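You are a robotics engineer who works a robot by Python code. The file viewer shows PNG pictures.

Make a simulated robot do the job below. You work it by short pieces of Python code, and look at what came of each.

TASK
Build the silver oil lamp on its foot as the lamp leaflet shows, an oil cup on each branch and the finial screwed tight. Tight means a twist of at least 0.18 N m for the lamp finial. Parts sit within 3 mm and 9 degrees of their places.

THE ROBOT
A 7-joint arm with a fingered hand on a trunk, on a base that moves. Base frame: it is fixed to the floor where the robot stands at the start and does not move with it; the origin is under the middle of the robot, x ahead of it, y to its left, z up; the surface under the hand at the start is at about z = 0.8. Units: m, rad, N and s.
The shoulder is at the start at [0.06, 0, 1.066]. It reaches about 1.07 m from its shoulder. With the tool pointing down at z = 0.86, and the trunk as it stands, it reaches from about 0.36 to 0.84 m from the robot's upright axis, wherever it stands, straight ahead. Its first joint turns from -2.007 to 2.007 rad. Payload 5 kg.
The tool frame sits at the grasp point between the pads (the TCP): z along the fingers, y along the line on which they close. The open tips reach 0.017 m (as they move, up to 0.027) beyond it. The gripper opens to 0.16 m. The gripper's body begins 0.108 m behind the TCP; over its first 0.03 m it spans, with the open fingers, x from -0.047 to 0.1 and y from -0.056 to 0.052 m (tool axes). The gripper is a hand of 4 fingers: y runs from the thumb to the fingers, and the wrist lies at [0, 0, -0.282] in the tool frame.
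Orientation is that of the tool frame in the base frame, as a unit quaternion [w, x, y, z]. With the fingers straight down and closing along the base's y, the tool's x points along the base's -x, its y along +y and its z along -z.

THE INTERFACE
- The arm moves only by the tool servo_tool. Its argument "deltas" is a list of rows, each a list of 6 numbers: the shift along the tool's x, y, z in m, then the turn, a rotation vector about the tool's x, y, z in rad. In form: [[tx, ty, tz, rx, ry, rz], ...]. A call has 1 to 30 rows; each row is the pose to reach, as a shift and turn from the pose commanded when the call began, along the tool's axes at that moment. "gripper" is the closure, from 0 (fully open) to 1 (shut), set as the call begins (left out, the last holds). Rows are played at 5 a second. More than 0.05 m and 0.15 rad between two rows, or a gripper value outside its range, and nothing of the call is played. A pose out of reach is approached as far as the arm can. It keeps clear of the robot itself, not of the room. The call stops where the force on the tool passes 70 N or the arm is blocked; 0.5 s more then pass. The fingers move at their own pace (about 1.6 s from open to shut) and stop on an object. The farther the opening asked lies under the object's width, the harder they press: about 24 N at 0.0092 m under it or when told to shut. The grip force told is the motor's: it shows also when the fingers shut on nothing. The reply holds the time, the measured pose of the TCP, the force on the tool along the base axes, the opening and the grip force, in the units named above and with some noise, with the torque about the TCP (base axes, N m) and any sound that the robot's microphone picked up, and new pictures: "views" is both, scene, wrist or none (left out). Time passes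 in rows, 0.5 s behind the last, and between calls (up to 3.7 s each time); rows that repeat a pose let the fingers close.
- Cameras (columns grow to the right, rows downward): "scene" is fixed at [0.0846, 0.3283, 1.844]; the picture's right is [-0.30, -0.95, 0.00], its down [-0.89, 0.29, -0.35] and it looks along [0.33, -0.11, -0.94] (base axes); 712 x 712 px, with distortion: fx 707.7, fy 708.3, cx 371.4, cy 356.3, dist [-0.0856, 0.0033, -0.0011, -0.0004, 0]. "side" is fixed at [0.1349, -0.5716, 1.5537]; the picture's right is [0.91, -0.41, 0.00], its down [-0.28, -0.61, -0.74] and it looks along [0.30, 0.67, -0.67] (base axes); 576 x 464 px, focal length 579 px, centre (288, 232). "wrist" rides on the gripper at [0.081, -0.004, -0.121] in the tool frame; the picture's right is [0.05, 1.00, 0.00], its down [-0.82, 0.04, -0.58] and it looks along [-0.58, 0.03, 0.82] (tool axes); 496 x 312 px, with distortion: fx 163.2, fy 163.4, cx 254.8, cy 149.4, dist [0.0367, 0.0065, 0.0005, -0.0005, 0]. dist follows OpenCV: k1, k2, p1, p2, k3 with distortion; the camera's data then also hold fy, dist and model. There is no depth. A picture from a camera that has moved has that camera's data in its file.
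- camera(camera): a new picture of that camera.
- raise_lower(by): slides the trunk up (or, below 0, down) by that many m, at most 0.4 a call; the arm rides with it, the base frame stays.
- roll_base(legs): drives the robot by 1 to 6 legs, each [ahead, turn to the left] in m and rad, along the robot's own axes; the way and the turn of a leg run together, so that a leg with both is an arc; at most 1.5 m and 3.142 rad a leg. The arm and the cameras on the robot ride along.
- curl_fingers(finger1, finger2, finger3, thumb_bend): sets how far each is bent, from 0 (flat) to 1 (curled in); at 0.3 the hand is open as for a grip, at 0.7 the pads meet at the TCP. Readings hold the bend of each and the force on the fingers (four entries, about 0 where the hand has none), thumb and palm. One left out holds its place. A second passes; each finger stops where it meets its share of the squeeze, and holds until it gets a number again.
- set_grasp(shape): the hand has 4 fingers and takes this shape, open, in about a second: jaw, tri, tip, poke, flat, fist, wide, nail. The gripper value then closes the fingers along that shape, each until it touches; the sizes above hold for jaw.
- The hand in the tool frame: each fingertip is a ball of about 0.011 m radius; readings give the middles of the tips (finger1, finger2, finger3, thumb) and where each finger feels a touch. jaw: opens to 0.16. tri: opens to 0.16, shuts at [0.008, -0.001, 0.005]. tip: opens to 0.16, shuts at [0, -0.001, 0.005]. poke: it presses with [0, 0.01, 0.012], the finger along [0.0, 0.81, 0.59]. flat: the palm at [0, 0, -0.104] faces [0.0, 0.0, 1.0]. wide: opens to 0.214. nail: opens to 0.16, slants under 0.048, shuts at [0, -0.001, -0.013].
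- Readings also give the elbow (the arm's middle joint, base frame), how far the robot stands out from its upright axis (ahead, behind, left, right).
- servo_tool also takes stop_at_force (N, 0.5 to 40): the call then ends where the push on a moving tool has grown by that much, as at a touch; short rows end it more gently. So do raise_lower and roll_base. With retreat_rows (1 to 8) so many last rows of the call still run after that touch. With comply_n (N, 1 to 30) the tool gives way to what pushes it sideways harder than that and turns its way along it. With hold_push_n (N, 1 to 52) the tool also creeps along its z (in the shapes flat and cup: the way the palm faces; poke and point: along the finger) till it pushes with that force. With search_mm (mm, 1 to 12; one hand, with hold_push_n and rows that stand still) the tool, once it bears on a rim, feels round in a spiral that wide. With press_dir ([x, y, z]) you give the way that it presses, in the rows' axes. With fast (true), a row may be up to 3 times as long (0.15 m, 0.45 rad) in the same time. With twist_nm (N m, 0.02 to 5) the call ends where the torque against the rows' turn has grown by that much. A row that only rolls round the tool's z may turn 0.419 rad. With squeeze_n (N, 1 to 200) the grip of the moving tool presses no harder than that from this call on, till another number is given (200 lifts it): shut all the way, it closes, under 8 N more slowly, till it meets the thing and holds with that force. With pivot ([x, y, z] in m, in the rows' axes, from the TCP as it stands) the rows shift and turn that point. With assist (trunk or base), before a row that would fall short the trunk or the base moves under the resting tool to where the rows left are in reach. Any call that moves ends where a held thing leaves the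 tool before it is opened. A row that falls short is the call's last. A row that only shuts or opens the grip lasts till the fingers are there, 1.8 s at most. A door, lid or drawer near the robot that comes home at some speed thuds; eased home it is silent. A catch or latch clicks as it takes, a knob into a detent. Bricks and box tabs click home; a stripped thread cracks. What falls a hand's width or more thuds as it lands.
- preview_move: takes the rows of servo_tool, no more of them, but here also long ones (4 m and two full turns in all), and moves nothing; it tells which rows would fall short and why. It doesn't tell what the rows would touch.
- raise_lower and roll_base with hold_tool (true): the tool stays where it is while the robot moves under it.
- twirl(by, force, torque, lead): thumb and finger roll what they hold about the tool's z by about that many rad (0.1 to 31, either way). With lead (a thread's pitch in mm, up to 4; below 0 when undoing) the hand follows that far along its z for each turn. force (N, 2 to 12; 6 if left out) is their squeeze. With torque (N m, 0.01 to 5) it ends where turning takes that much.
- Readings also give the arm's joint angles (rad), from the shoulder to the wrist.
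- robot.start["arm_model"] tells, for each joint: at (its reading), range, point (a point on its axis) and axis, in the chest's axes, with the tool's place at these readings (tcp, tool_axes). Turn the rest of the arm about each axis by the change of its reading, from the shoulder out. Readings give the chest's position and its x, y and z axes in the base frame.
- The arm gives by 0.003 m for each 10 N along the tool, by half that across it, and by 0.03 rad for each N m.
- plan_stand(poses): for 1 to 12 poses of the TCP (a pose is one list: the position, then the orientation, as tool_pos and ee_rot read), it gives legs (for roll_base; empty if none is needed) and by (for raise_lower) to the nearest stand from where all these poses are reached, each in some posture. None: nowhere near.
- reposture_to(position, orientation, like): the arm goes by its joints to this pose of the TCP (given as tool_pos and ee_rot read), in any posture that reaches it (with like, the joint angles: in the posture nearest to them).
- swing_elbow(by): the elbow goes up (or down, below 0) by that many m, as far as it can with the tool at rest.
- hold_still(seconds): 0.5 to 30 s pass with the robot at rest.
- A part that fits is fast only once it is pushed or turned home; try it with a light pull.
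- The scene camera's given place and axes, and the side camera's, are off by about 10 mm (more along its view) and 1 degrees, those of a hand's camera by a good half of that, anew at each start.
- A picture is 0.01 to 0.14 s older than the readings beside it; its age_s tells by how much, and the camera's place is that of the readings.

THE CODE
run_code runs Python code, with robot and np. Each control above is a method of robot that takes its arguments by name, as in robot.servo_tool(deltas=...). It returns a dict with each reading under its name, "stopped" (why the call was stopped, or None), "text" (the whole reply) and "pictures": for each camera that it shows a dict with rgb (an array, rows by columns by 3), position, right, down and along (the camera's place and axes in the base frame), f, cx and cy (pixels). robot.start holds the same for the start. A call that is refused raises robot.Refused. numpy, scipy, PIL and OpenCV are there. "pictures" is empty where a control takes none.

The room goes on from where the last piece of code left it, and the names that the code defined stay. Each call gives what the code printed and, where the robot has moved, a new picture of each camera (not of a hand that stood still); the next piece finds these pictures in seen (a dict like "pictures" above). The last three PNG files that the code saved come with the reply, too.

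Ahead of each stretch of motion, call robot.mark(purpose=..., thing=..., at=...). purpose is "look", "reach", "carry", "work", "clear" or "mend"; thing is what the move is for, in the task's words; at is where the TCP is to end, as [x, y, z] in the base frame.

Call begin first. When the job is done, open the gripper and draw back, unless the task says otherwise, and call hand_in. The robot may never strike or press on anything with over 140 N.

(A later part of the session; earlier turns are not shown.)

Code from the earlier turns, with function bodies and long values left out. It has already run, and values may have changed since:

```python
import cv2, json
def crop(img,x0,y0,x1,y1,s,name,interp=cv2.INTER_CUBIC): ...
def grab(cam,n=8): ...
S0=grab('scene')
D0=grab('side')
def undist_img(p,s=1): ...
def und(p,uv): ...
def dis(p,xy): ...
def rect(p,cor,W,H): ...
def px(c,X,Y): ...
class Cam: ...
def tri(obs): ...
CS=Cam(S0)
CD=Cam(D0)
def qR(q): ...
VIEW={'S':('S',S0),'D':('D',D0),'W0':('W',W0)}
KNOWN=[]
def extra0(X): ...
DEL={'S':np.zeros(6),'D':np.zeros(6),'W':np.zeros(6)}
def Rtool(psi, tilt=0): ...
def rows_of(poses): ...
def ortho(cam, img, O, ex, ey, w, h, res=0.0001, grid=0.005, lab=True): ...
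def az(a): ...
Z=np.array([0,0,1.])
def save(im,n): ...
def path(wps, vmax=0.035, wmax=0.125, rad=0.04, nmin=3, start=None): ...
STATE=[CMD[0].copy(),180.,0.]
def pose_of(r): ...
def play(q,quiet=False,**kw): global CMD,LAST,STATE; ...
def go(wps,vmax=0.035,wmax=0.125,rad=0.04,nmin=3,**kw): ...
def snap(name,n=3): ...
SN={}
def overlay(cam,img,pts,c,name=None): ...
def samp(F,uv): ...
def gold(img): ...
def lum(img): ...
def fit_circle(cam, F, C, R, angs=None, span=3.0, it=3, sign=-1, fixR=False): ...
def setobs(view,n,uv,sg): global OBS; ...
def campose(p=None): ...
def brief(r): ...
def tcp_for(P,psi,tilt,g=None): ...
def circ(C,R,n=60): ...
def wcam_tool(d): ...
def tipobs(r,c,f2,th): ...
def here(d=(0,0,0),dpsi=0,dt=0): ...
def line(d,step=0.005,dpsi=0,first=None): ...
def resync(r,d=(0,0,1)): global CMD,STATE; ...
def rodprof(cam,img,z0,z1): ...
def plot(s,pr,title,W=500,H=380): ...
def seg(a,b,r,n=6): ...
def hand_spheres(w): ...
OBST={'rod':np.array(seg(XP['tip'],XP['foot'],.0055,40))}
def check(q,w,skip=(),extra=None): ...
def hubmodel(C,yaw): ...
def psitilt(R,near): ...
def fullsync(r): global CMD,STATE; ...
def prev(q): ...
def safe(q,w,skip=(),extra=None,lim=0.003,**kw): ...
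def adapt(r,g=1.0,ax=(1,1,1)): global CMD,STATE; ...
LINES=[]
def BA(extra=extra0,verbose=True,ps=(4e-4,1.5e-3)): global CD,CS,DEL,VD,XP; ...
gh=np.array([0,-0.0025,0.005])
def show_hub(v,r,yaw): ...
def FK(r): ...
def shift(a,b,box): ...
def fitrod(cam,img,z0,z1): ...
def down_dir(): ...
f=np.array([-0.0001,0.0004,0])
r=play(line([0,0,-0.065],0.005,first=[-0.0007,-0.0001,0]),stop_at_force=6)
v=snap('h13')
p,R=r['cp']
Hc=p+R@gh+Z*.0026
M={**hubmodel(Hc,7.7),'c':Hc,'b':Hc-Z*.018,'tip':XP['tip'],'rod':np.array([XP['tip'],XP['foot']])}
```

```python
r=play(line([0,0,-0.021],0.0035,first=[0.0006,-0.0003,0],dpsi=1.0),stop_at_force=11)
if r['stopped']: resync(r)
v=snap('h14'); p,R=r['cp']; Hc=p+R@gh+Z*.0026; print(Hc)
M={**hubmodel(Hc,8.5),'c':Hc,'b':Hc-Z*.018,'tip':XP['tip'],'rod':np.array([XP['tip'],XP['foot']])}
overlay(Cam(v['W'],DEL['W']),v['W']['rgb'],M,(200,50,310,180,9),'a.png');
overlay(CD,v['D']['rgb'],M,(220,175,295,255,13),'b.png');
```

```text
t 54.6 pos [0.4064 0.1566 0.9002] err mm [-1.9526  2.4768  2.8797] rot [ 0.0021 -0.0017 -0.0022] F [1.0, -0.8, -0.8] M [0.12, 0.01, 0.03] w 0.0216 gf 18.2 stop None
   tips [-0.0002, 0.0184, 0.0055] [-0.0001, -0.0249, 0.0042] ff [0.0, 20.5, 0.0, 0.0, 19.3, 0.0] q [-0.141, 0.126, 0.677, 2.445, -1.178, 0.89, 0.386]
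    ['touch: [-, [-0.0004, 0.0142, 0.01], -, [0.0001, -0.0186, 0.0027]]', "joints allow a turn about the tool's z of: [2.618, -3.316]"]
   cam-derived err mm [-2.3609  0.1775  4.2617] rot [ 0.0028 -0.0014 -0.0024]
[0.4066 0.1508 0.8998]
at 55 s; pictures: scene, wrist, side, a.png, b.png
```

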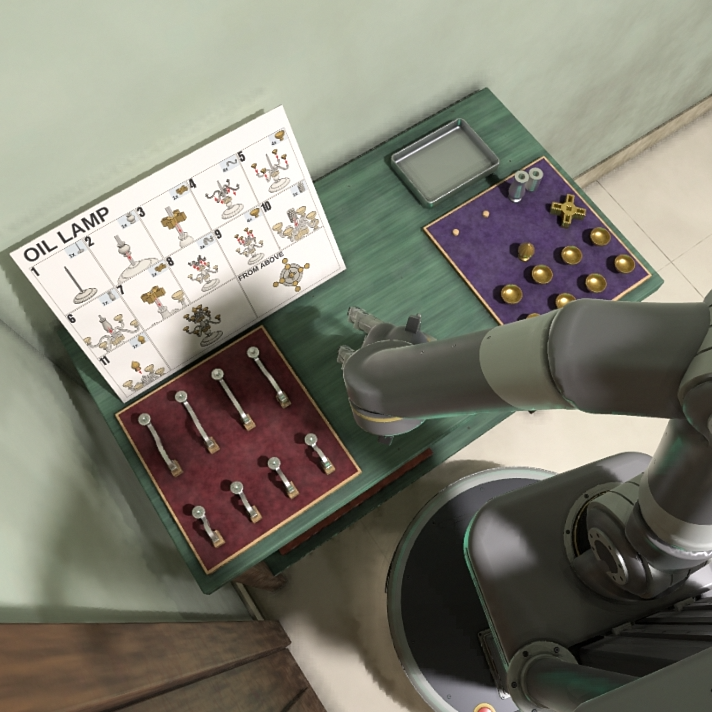

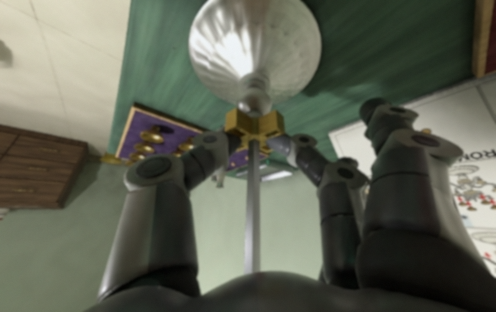

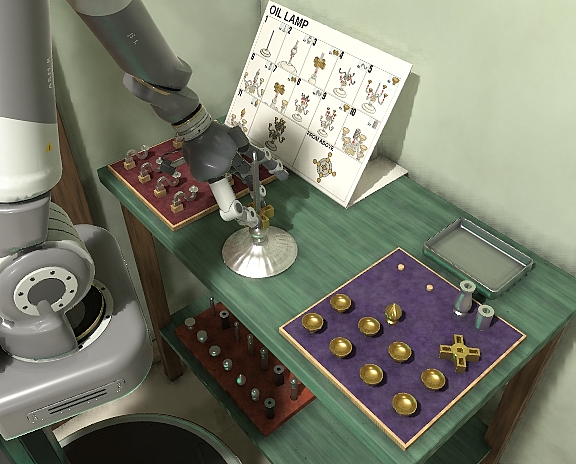

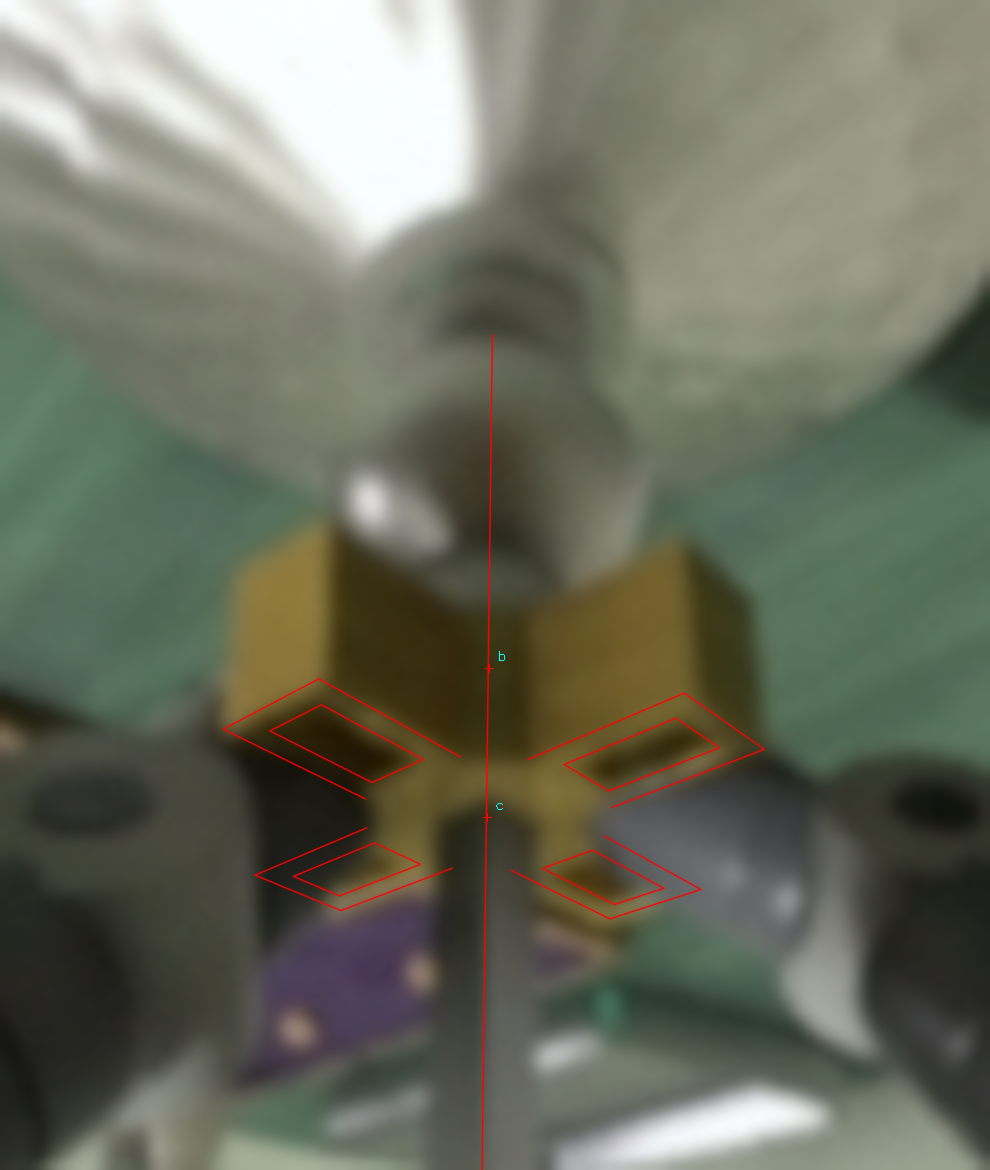

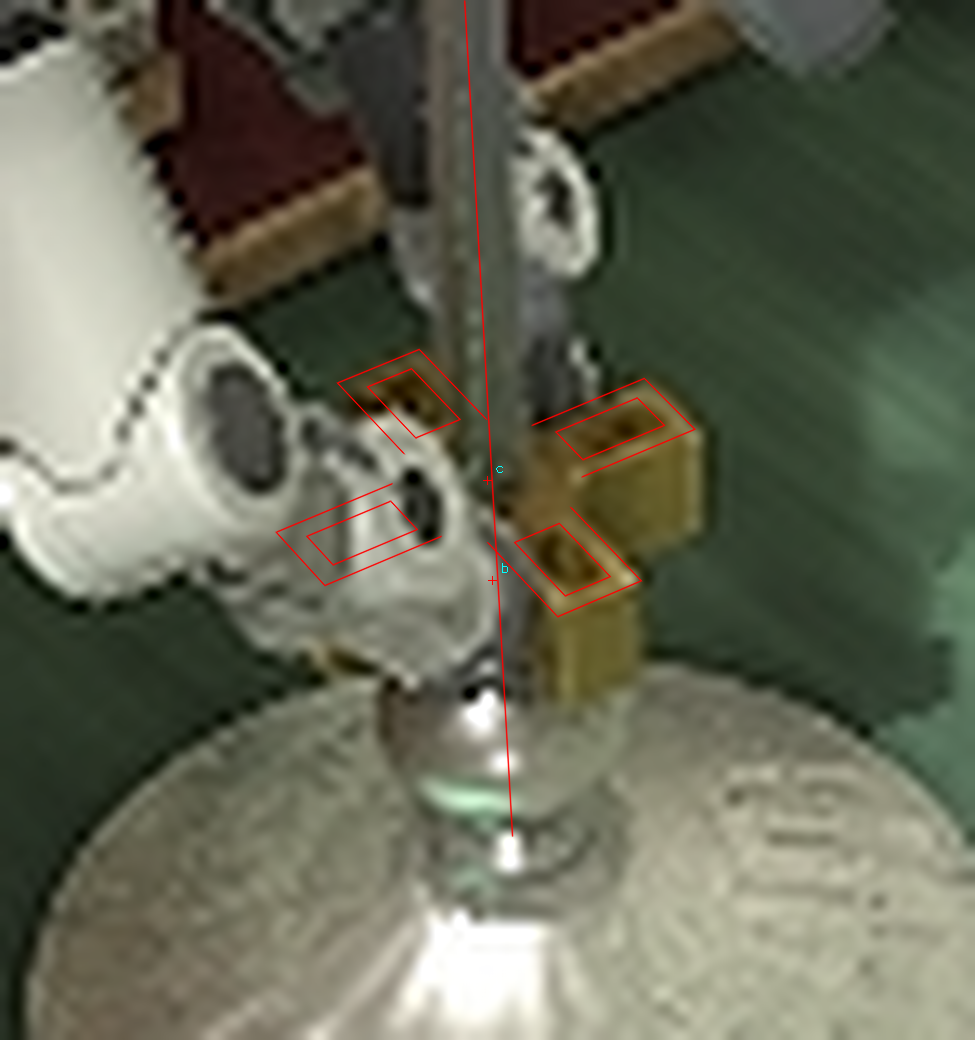

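```python
adapt(r)
LF=[tri([(CS,np.array(a,float)),(CD,np.array(b,float))])[0] for a,b in[((346,268),(346.5,207.5)),((282,104),(412,65)),((124,403),(224.5,124)),((9.5,253),(269,0))]]
print(np.array(LF))
OBST['leaf']=np.array([np.r_[(LF[0]*(1-s)+LF[1]*s)*(1-t)+(LF[2]*(1-s)+LF[3]*s)*t,.004] for s in np.linspace(0,1,16) for t in np.linspace(0,1,22)])
TY=np.degrees(np.arctan2(*(XP['L4']-XP['L1'])[1::-1]))-90; print('table yaw',TY,np.degrees(np.arctan2(*(XP['S4']-XP['S1'])[1::-1]))-90)
# branch centre lines: (out from tenon, up from seat)
PRO={'L':np.array([[0,0],[0,10],[1,17],[6,22.5],[14,24],[24,22],[33,15],[41,5],[50,-2],[62,-5],[73,-4],[79,2],[81,10],[81,17],[81,24]])*1e-3,
     'S':np.array([[0,0],[0,10],[0,17],[3,22],[8,24],[13,22],[18,15],[22,6],[26,-1],[33,-3],[38,1],[40,9],[40,17],[40,24]])*1e-3}
def branch_obst(kind,T,yaw):
    P_=PRO[kind]; s=np.r_[0,np.cumsum(np.linalg.norm(np.diff(P_,axis=0),axis=1))]; t=np.arange(0,s[-1],.004)
    a=np.interp(t,s,P_[:,0]); b=np.interp(t,s,P_[:,1])
    O=np.c_[T+a[:,None]*az(yaw)+b[:,None]*Z,np.full(len(t),.004)]
    pan=T+az(yaw)*P_[-1,0]+Z*.016
    return np.vstack([O,np.c_[circ(pan,.0075,9),np.full(9,.002)],[np.r_[T+Z*.005+az(yaw)*d,.0055] for d in(-.002,.002)]])
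def seat0(n): return XP[n]-az(TY)*PRO[n[0]][-1,0]-Z*.017
for k in 'LS':
    for i in range(1,5): n=k+str(i); OBST[n]=branch_obst(k,seat0(n),TY)
HUB=np.r_[XP['tip'][:2],0.899]
def prevp(ws): return robot.preview_move(deltas=rows_of([(np.array(w[0],float),Rtool(w[1],w[2])) for w in ws]))['text'].split('\n')[0]
T1=seat0('L1')
for al in(8,98,188,-82):
    ws=[([.38,.2,.98],140,28),(T1+Z*.1,80,24),(T1+Z*.015,16,24),(T1+Z*.1,16,24),([.42,.27,1.06],(16+al)/2,24),(HUB+az(al)*.02+Z*.16,al,24),(HUB+az(al)*.02+Z*.014,al,24)]
    print(al,prevp(ws))
```

```text
[[0.6124 0.1893 0.8052]
 [0.7552 0.2303 1.0652]
 [0.4985 0.5932 0.8031]
 [0.6423 0.6326 1.0652]]
table yaw 15.747271887597933 15.85050515432637
8 every row is in reach
98 every row is in reach
188 would fall short: row 7 (row 7: joint 4 at its end (1 is at the shoulder); short by 0.049 m and 0.0 rad; the last pose is in reach with the trunk moved by -0.1 m; with assist the robot looks for a place from which the rows are in reach)
-82 every row is in reach
at 55 s; pictures: scene, wrist, side
```

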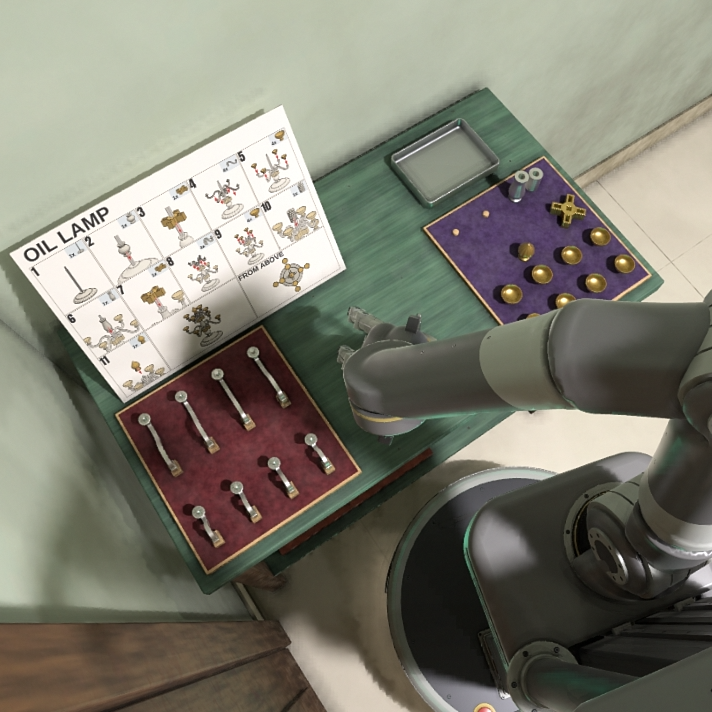

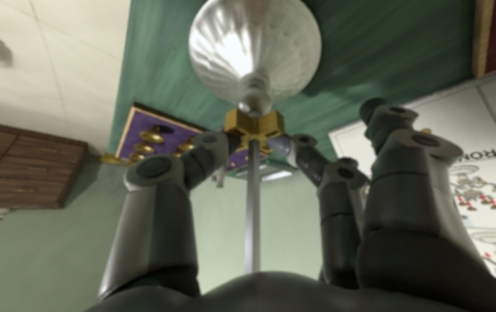

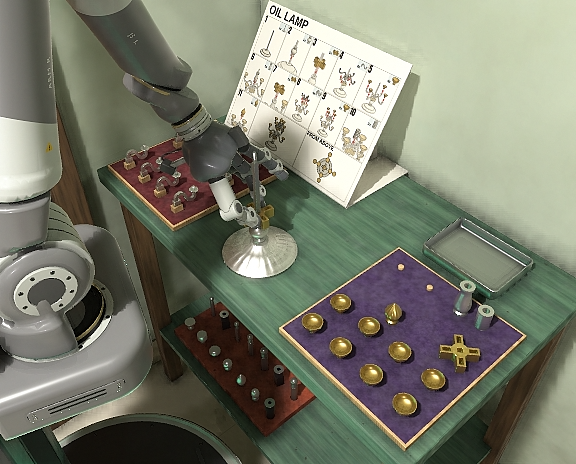

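```python
p0=STATE[0].copy(); ps0=STATE[1]
w1=p0+Z*.035+az(ps0)*.004; w2=p0+Z*.075+az(135)*.055
robot.mark(purpose='clear',thing='lower hub',at=list(map(float,w2)))
q=np.vstack([[here()]*2,path([(w1,ps0,30),(w2,138,29)],rad=.03,vmax=.025)])
r=safe(q,.04,gripper=0.75)
robot.mark(purpose='reach',thing='long branch 1',at=list(map(float,T1+Z*.014)))
q=path([([.385,.28,.965],120,28),([.41,.36,.91],100,28)],rad=.06)
r=safe(q,.04); v=snap('l0')
cw=Cam(v['W'],DEL['W'])
save(np.vstack([ortho(cw,v['W']['rgb'],seat0(n)+az(TY)*.04+Z*.007,az(TY),Z,.14,.07) for n in('L1','L2')]),'a.png')
crop(v['W']['rgb'],100,0,400,170,5,'b.png',cv2.INTER_LANCZOS4)
save(np.hstack([ortho(c_,p_['rgb'],HUB,az(8),az(98),.075,.075) for c_,p_ in[(CS,v['S']),(CD,v['D'])]]),'c.png')
```

```text
9 rows; every row is in reach {'rod': (0.0124, [0.0, -0.034, 0.005], [0.406, 0.155, 0.903])}
t 57.6 pos [0.3666 0.1951 0.9751] err mm [-0.6233  1.2187 -1.0674] rot [ 0.0025 -0.0082  0.0012] F [0.8, 0.4, -0.8] M [-0.01, 0.02, 0.03] w 0.0402 gf 0.1 stop None
   tips [0.0004, 0.0313, 0.0061] [-0.0002, -0.0325, 0.0044] ff [0.0, 0.0, 0.0, 0.0, 0.0, 0.0] q [-0.194, -0.028, 0.749, 2.323, -0.913, 1.148, 0.168]
    ["joints allow a turn about the tool's z of: [2.793, -3.142]"]
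   cam-derived err mm [-0.9617 -0.0879  0.0595] rot [-0.0002 -0.0066  0.0003]
8 rows; every row is in reach {}
t 59.7 pos [0.4119 0.3617 0.9089] err mm [ 1.9  1.7 -1.1] rot [ 0.001   0.0017 -0.0041] F [0.6, -0.6, 0.9] M [-0.01, 0.0, 0.01] w 0.0402 gf 0.0 stop None
   tips [0.0004, 0.0313, 0.0061] [-0.0002, -0.0325, 0.0044] ff [0.0, 0.0, 0.1, 0.0, 0.1, 0.0] q [-0.538, 0.696, 0.623, 1.604, -1.197, 1.738, 0.674]
    ["joints allow a turn about the tool's z of: [2.443, -3.665]"]
   cam-derived err mm [ 1.1578  0.2136 -0.3707] rot [-0.0005  0.0014 -0.0047]
at 60 s; pictures: scene, wrist, side, a.png, b.png, c.png
```

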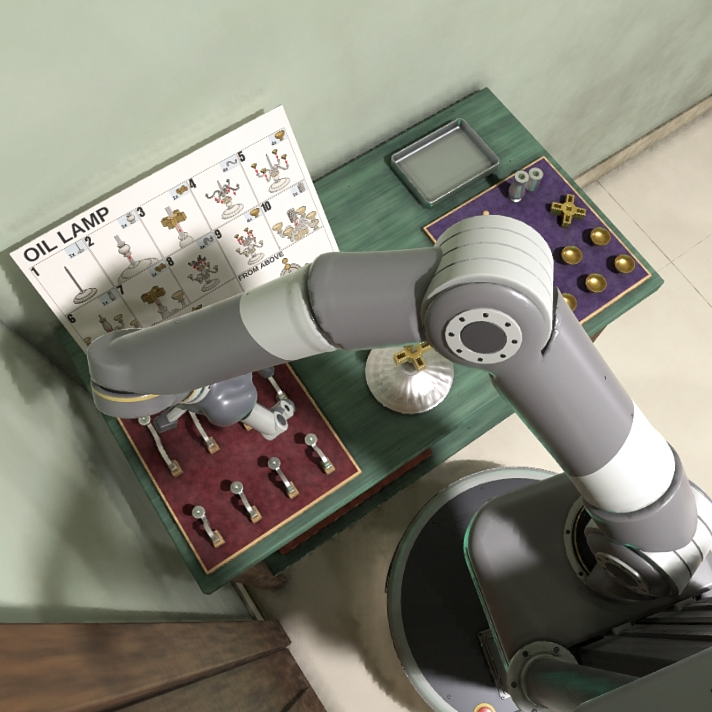

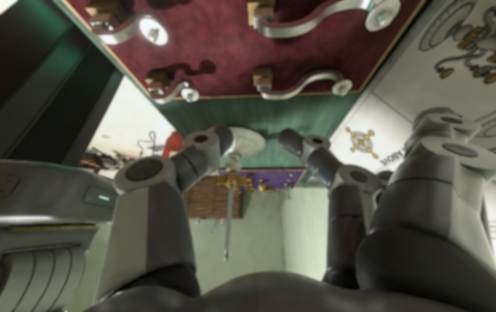

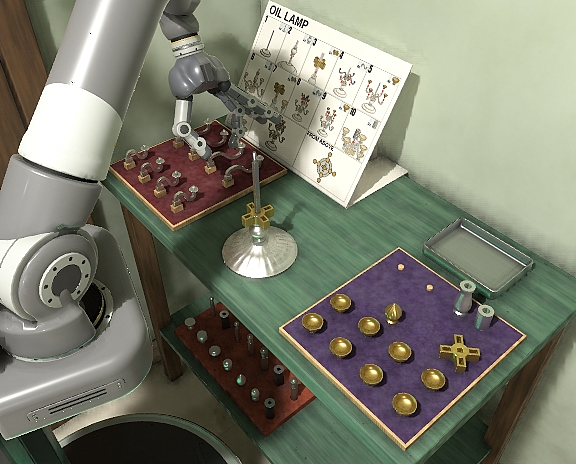

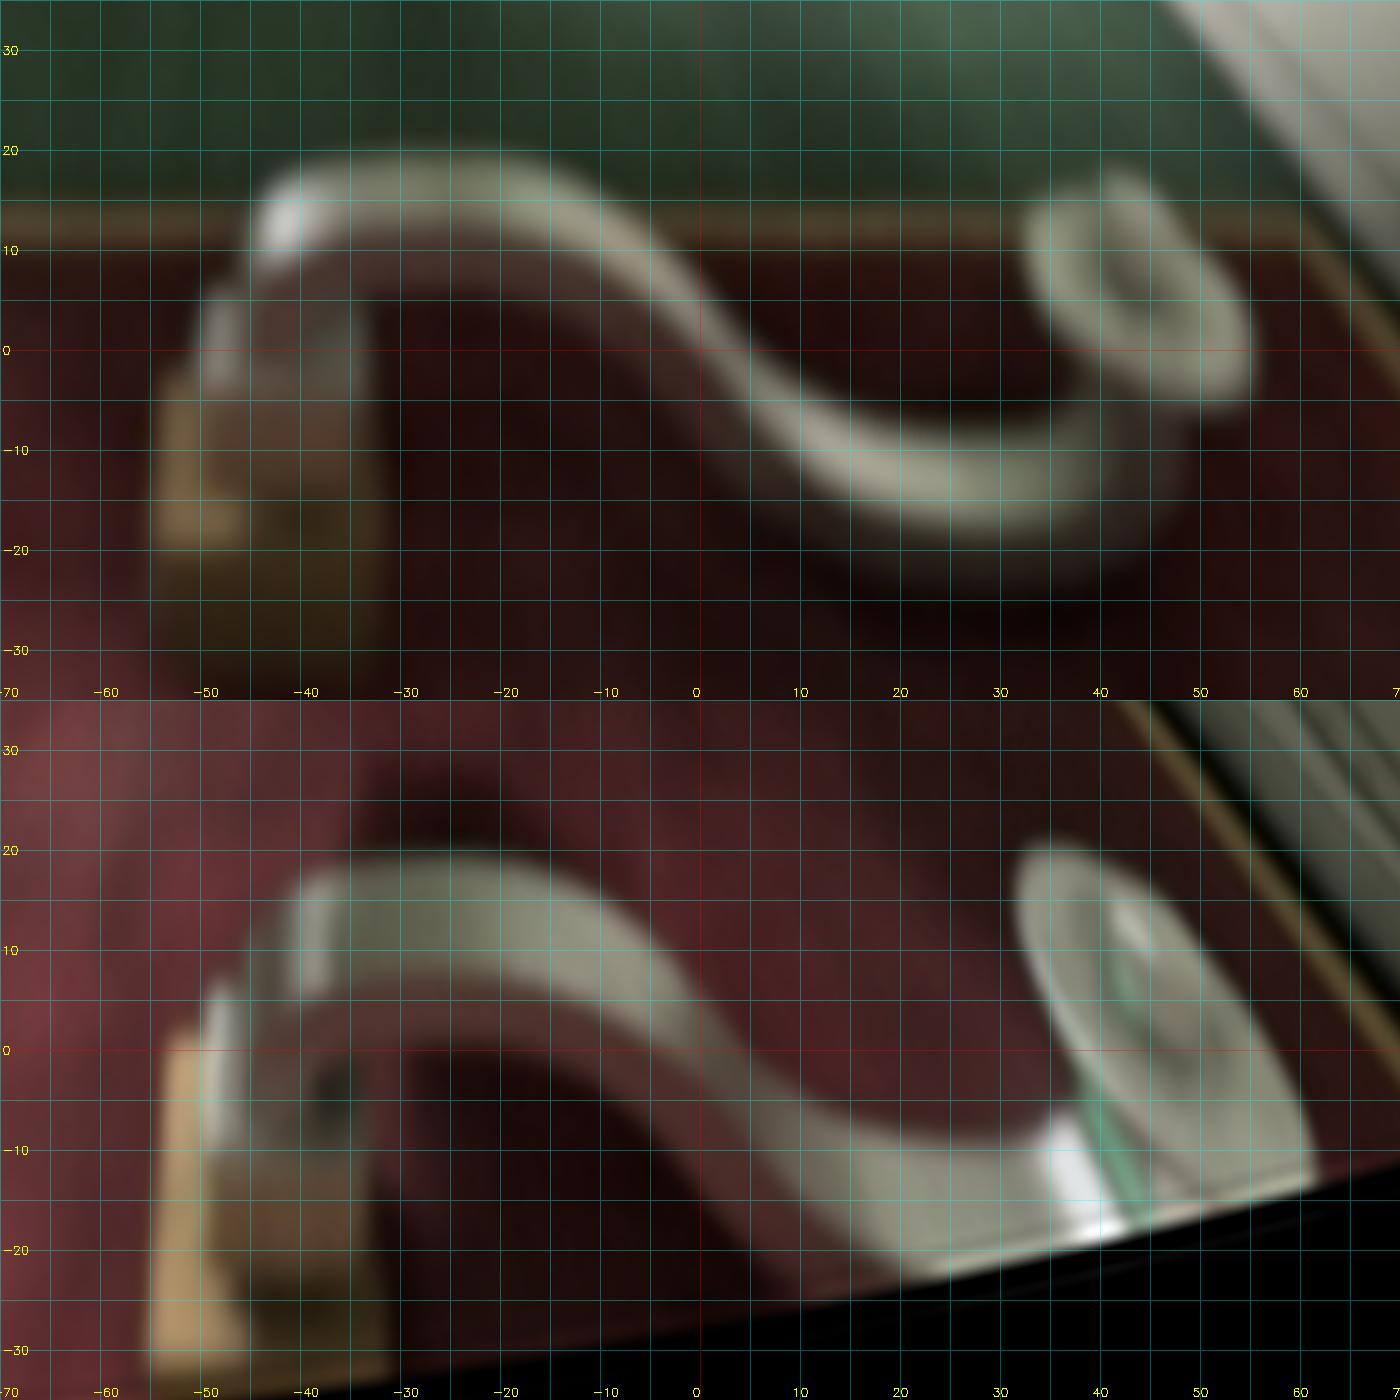

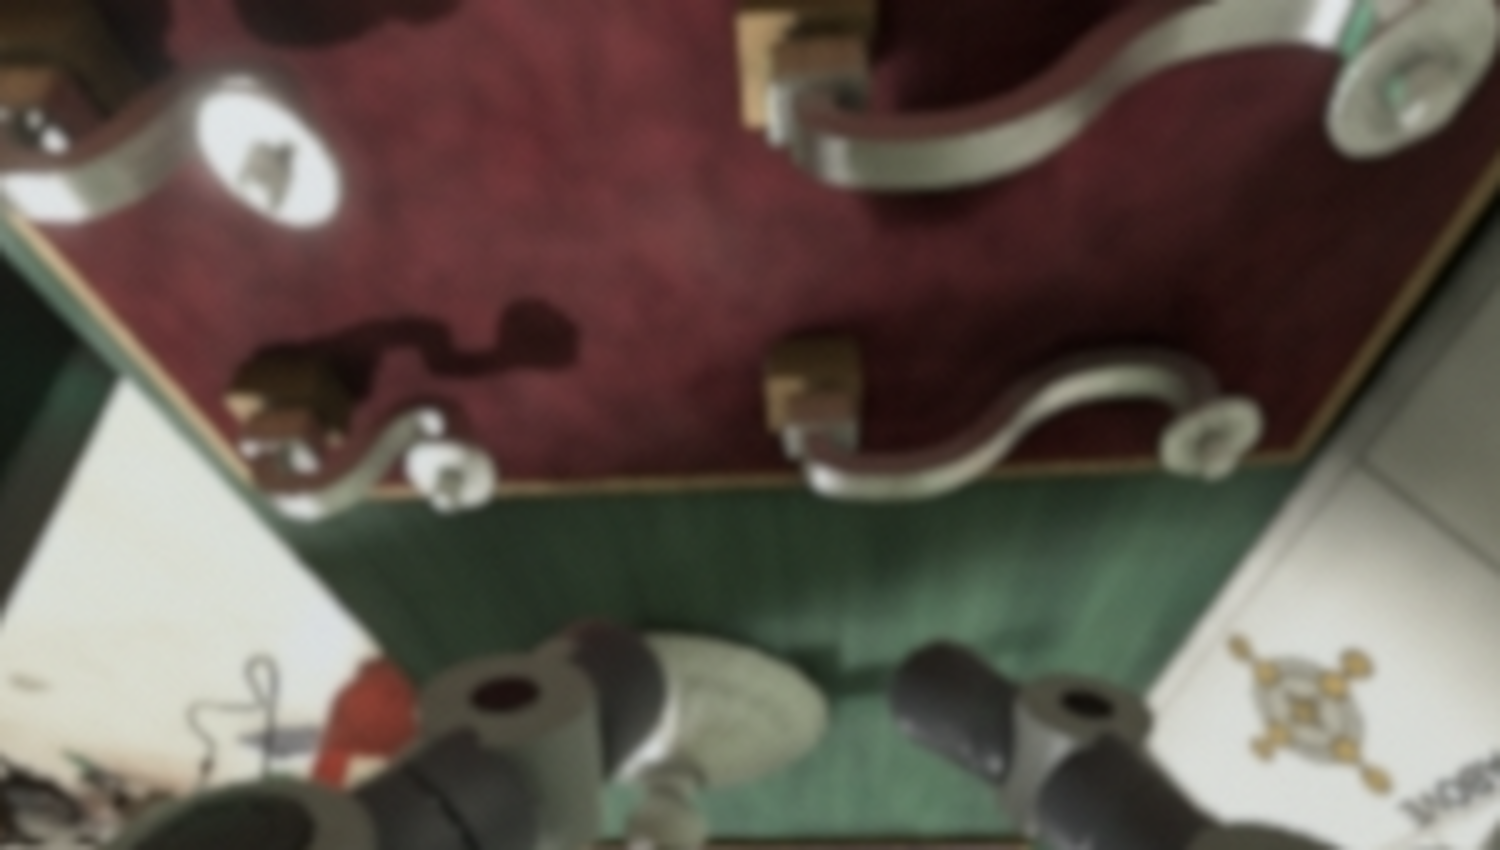

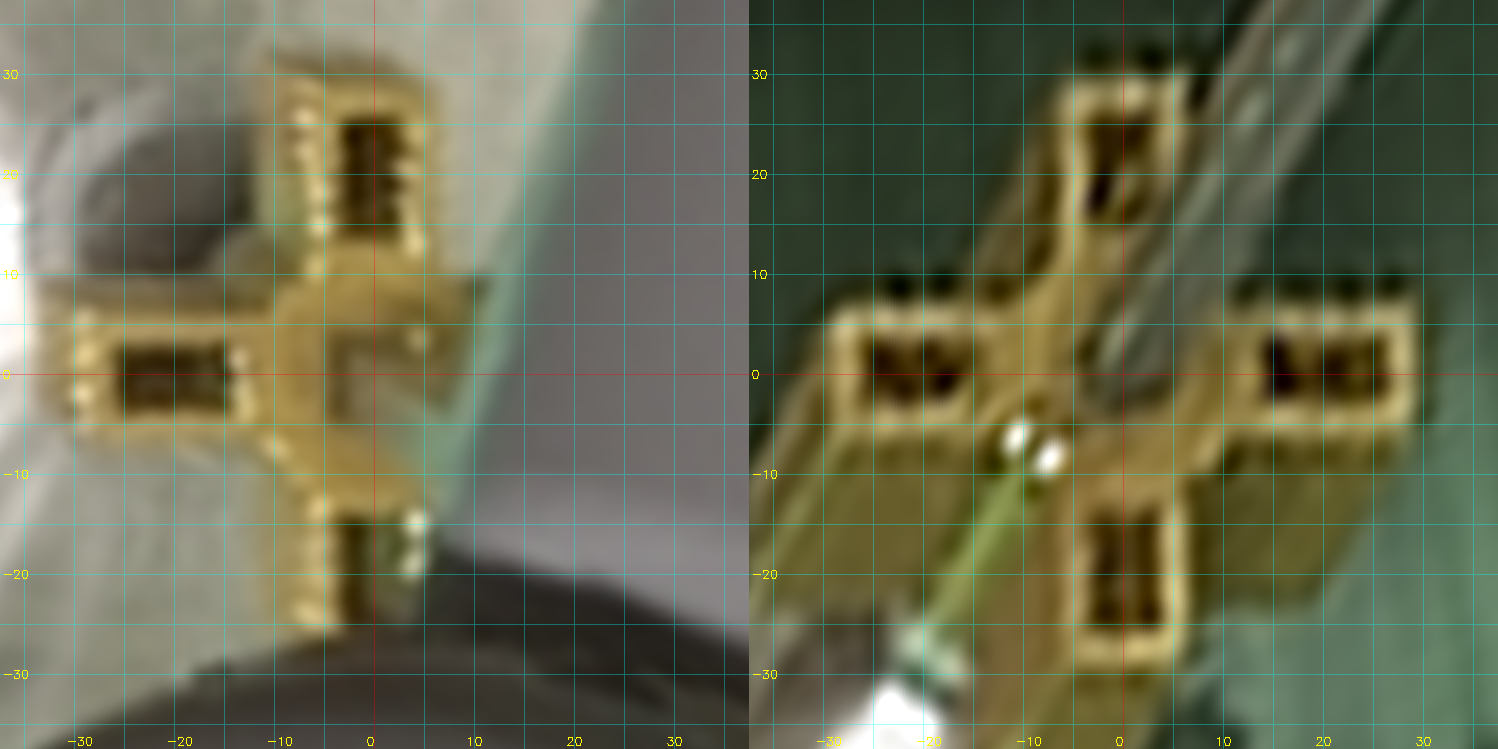

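```python
VIEW['Wl0']=('W',SN['l0']['W']); c=(100,0,5)
for n,xy,sg in [('L1',(1211,437),.5),('L2',(1412,74),1.),('S1',(451,473),.5),('S2',(270,159),.6),('rm1',(1302,461),.8)]: setobs('Wl0',n,px(c,*xy),sg)
cw=Cam(SN['l0']['W'],DEL['W'])
for n in['L1','L2','S1','S2','rm1']: print(n,(cw.proj(XP[n])-[100,0]+.5)*5-.5)
def grn(img): f=img.astype(float); return f[...,1]
for n in['L1','L2','L3','L4','S1','S2','S3','S4']:
    C,uv2,b,rms=fit_circle(CS,grn(S0['rgb']),XP[n],0.0093); print(n,(C-XP[n])[:2]*1e3,b,rms)
    setobs('S',n,uv2,.2)
azm,s,pr=rodprof(cw,SN['l0']['W']['rgb'],.93,.99)
overlay(cw,SN['l0']['W']['rgb'],{**hubmodel(HUB,8.5),'tip':XP['tip'],'rod':np.array([XP['tip'],XP['foot']])},(200,150,280,270,10),'a.png')
overlay(cw,SN['l0']['W']['rgb'],{**{n:circ(XP[n],.0093) for n in['L1','L2','S1','S2']},'m':np.array([XP[k] for k in['rm2','rm1','rm4','rm3']])[[1,2]]},(100,0,400,170,5),'b.png')
overlay(CD,D0['rgb'],{**{n:circ(XP[n],.0093) for n in['L1','L2','L3','L4','S1','S2','S3','S4']}},(120,112,270,215,10),'c.png');
```

```text
L1 [1201.1094  452.4993]
L2 [1391.2716  107.7513]
S1 [457.2468 484.0358]
S2 [285.0758 182.7237]
rm1 [1290.5036  469.7873]
L1 [-0.0787  0.0803] -0.05512326496832532 0.08859227099261394
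L2 [-0.0363 -0.0318] -0.1280388595582527 0.11394770077224607
L3 [ 0.0481 -0.0656] -0.09441329939483893 0.1145211144561035
L4 [ 0.144  -0.1206] -0.03376219557308944 0.07750659422993557
S1 [-0.274 -0.208] -0.007561228014526451 0.3368075996598661
S2 [-0.1844 -0.0685] 0.008217772062043261 0.3256729189169664
S3 [-0.346 -0.008] 0.029547248106871798 0.22785651403838053
S4 [ 0.393  -0.0556] -0.03147681339191082 0.24952686193744023
at 60 s; pictures: a.png, b.png, c.png
```

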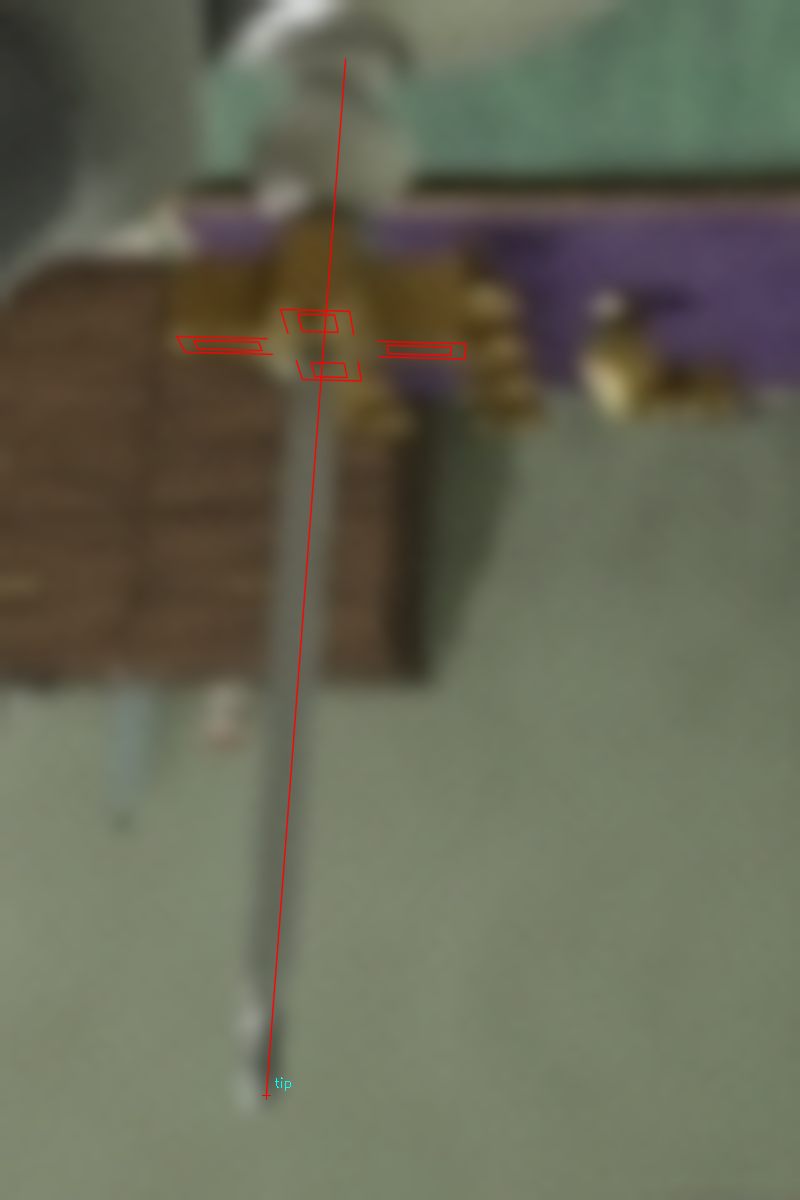

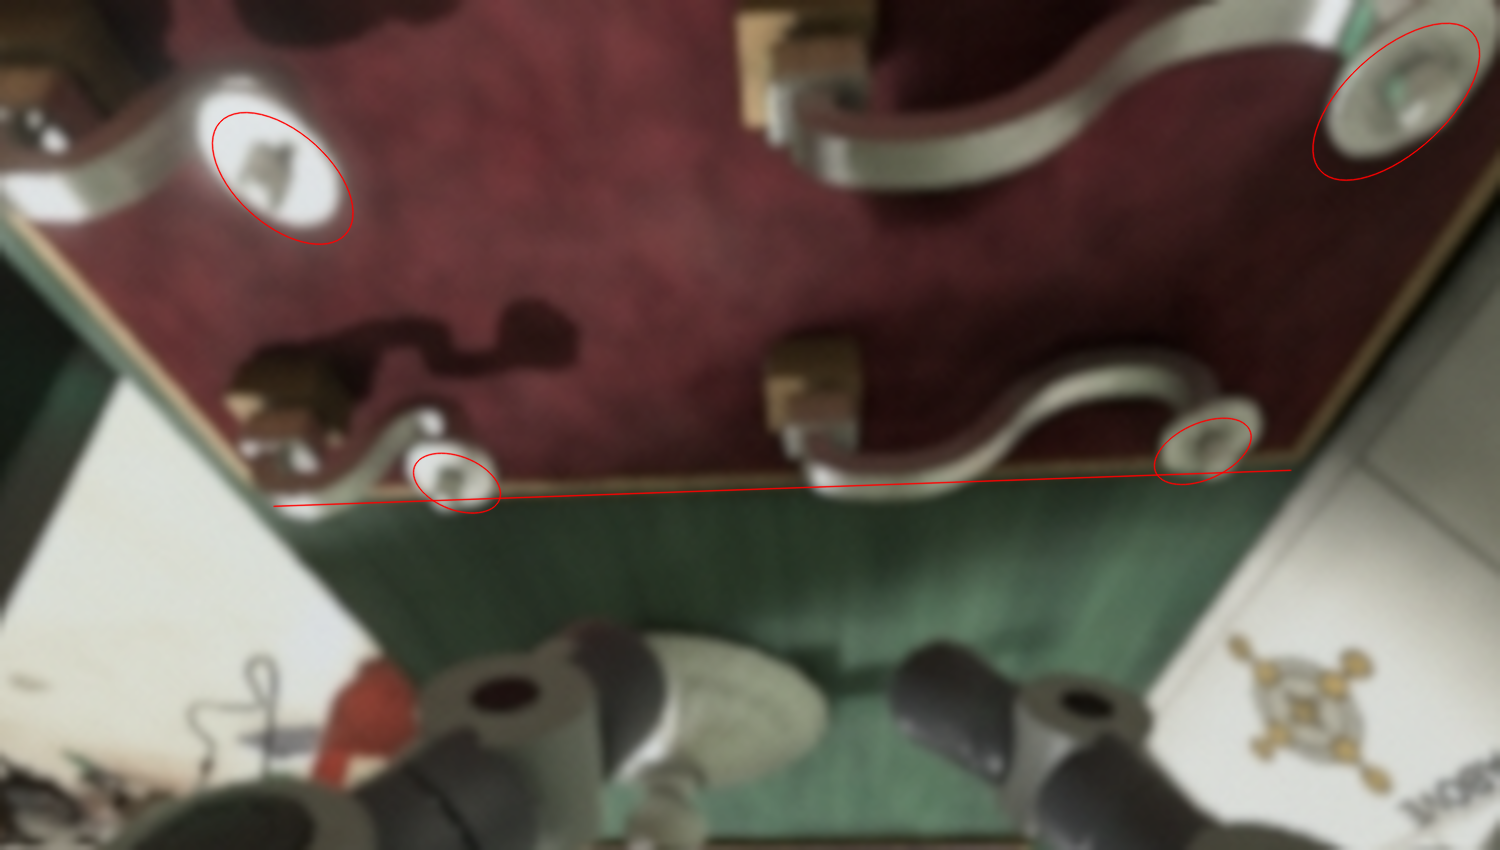

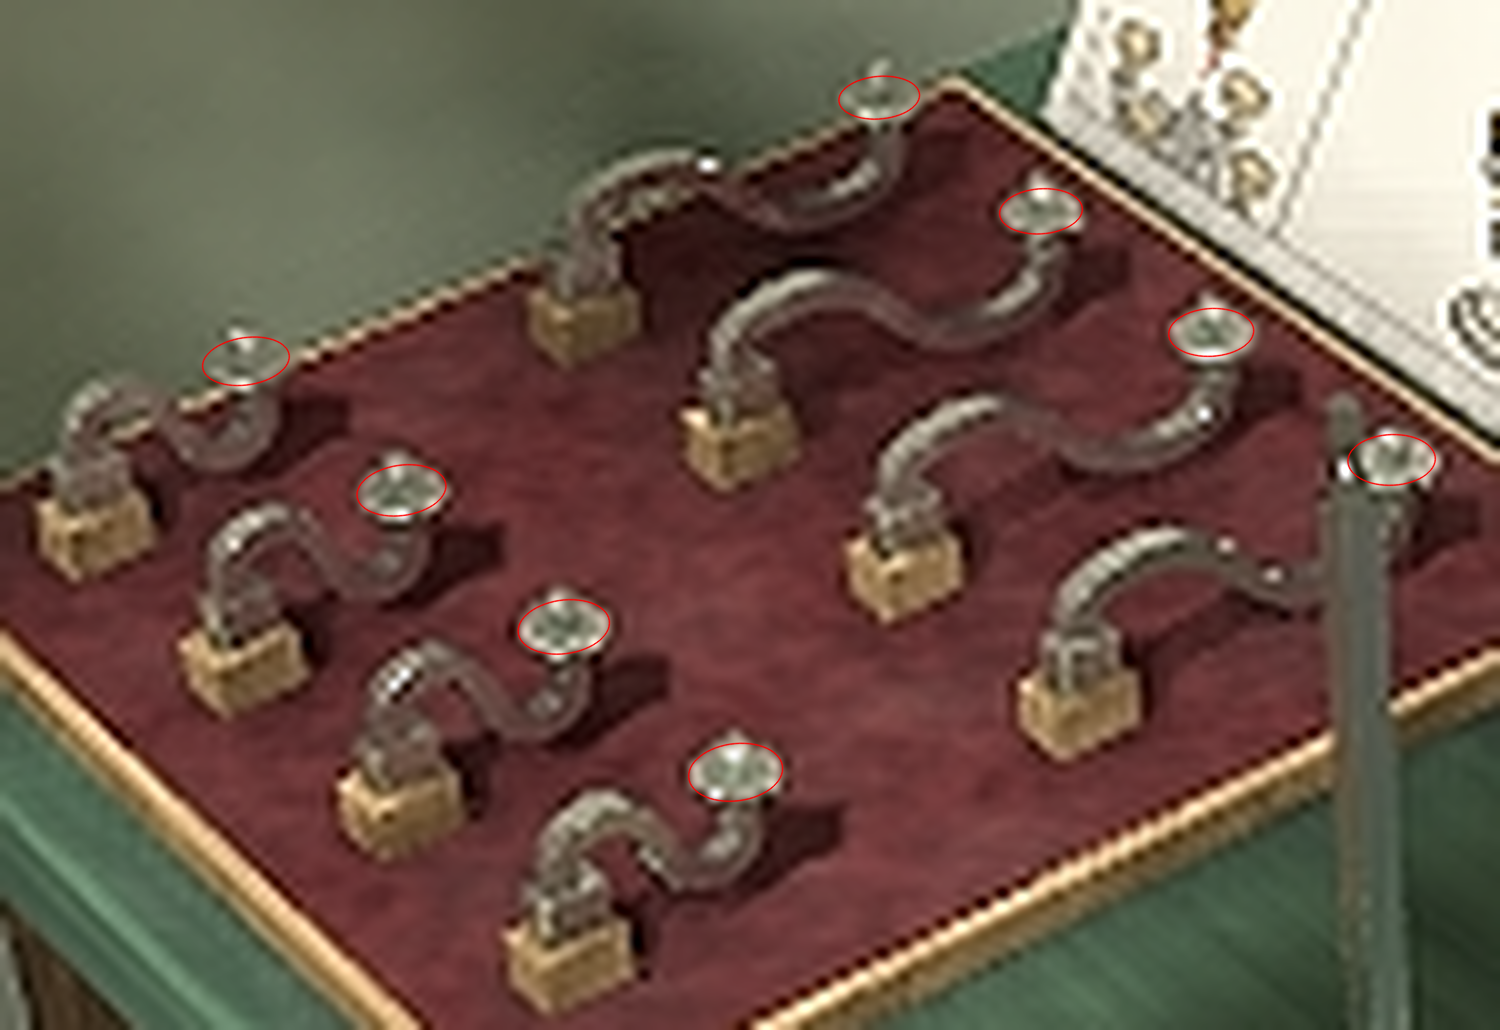

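```python
G_=grn(SN['l0']['W']['rgb'])
for n in['L1','L2','S1','S2']:
    C,uv2,b,rms=fit_circle(cw,G_,XP[n]+az(106)*.0045,0.0093,span=2.5); print(n,(C-XP[n])[:2]*1e3,b,rms,(uv2-[100,0]+.5)*5-.5)
    setobs('Wl0',n,uv2,.35)
LINES.append(('Wl0',.93,px((200,150,10),303,560),.25)); LINES.append(('Wl0',.99,px((200,150,10),276,900),.25))
c=(120,112,10)
for n,xy in[('L1',(1392,462)),('L2',(1212,335)),('L3',(1042,213)),('S1',(736,773)),('S2',(564,628)),('S3',(402,491))]: setobs('D',n,px(c,*xy),.3)
KNOWN=[(k,X,uv,2.5) for k,X,uv,sg in KNOWN]
# seated hub, seen by both fixed cameras
setobs('S','HUB',CS.proj(HUB+az(8)*-.0003+az(98)*-.0002),.2); setobs('D','HUB',CD.proj(HUB+az(98)*.0002),.2); XP['HUB']=HUB.copy()
def extra1(X): return extra0(X)+list((X['HUB'][:2]-X['tip'][:2])/3e-4)
BA(extra1,verbose=['ball','tip','HUB','hubB','pm1','rm1','L1','L2','L4','S1','S4','c4'])
```

```text
L1 [-0.9577  3.8384] 0.3409729249105159 0.2735530010853296 [1209.4933  438.1409]
L2 [-0.5306  3.2747] 0.18315665546076246 0.23753801258716087 [1410.093    79.1296]
S1 [-0.972   2.3666] 0.2120651103728171 0.45044894448251244 [451.2704 475.8197]
S2 [-1.1867  2.4634] -0.1355067390311577 0.28331047958939987 [270.807  163.4281]
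cost 58.133696970397345 209 {'S': array([ 0.0025, -0.0006, -0.0254,  0.0013,  0.0079,  0.0104]), 'D': array([ 0.0054, -0.0013, -0.0091, -0.0018, -0.0006,  0.0098]), 'W': array([-0.0026,  0.0023, -0.0021, -0.0137,  0.0042,  0.0114])} [0.0005 0.0004 0.0008 0.0019 0.0018 0.0016]
{'W0': array([ 0.1,  0.7, -0.2, -0.6, -1.1,  0.5]), 'Wb0': array([-0. , -0.3,  0.1,  0.4,  0.7,  0.7]), 'Wb1': array([ 0.1, -0.1, -0.1, -0.5,  1. , -0.4]), 'Wh1': array([ 0. ,  0.1, -0.2, -0.2, -0.2, -0.3]), 'Wh0': array([ 0.2, -0.1, -0.2,  0.8,  0.3,  0.7]), 'Wb5': array([-0.2, -0. , -0. ,  0. , -0.4,  0.2]), 'Wb6': array([-0.1, -0. ,  0. ,  0. , -0.2,  0.2]), 'Wb4': array([ 0.2,  0. , -0. , -0. ,  0.4,  0.1]), 'Wb3': array([ 0.1,  0. ,  0. , -0. ,  0.4,  0.2]), 'Wl0': array([-0.1, -0. ,  0.5, -0.6, -0.1, -0.6])}
  res D h0_fp [0.4965 1.5249]
  res D h0_fd [0.8478 0.27  ]
  res Wb1 peg [ 0.9786 -0.0588]
  res D known [-0.3077  0.9272]
  res D known [-1.8141 -3.1675]
  res tool tip [-1.5014 -0.7807]
  res tool tip [-1.6917  0.7236]
  res tool tip [ 0.7839 -1.3512]
  res tool tip [1.4307 0.9597]
ball [ 0.5239 -0.0122  0.8592] [0.0007 0.0005 0.0006]
tip [0.4067 0.1508 1.0253] [0.0006 0.0005 0.0009]
HUB [0.4066 0.1508 0.8988] [0.0006 0.0005 0.0007]
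hubB [ 0.5911 -0.2038  0.83  ] [0.0009 0.0007 0.0007]
pm1 [0.6416 0.0431 0.8118] [0.0009 0.0007 0.0009]
rm1 [0.5542 0.3524 0.812 ] [0.0008 0.0008 0.0009]
L1 [0.5006 0.3774 0.8418] [0.0006 0.0007 0.0007]
L2 [0.4833 0.4389 0.8418] [0.0006 0.0007 0.0007]
L4 [0.4483 0.5623 0.8418] [0.0008 0.001  0.0008]
S1 [0.3395 0.3316 0.8438] [0.0007 0.0007 0.0007]
S4 [0.2872 0.5167 0.8438] [0.0009 0.001  0.0007]
c4 [ 0.47   -0.0457  0.8342] [0.0007 0.0005 0.0006]
at 60 s; pictures: none, as the robot has not moved
```

```python
TY=15.8; U=az(TY); V=az(TY+90)
cw=Cam(SN['l0']['W'],DEL['W']+VD['Wl0']); im=SN['l0']['W']['rgb']
def enh(o,g=0.6): return (255*(o/255.)**g).astype(np.uint8)
a=[];b=[]
for n in('L1','L2'):
    O=XP[n]-U*.083-Z*.015
    a+=[ortho(cw,enh(im),O+V*.005,U,Z,.036,.05,res=.95e-4),ortho(CD,enh(D0['rgb']),O-V*.005,U,Z,.036,.05,res=.95e-4)]
    b+=[ortho(CS,S0['rgb'],O+Z*.009,U,V,.036,.036,res=.95e-4),ortho(cw,enh(im),O+Z*.009,U,V,.036,.036,res=.95e-4)]
save(np.vstack([np.hstack(a),np.hstack(b)]),'a.png')
save(np.vstack([ortho(cw,enh(im),XP['L1']-U*.04-Z*.01+V*.0035,U,Z,.14,.06),ortho(cw,enh(im),XP['S1']-U*.04-Z*.01+V*.0035,U,Z,.14,.06)]),'b.png')
```

```text
at 60 s; pictures: a.png, b.png
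```

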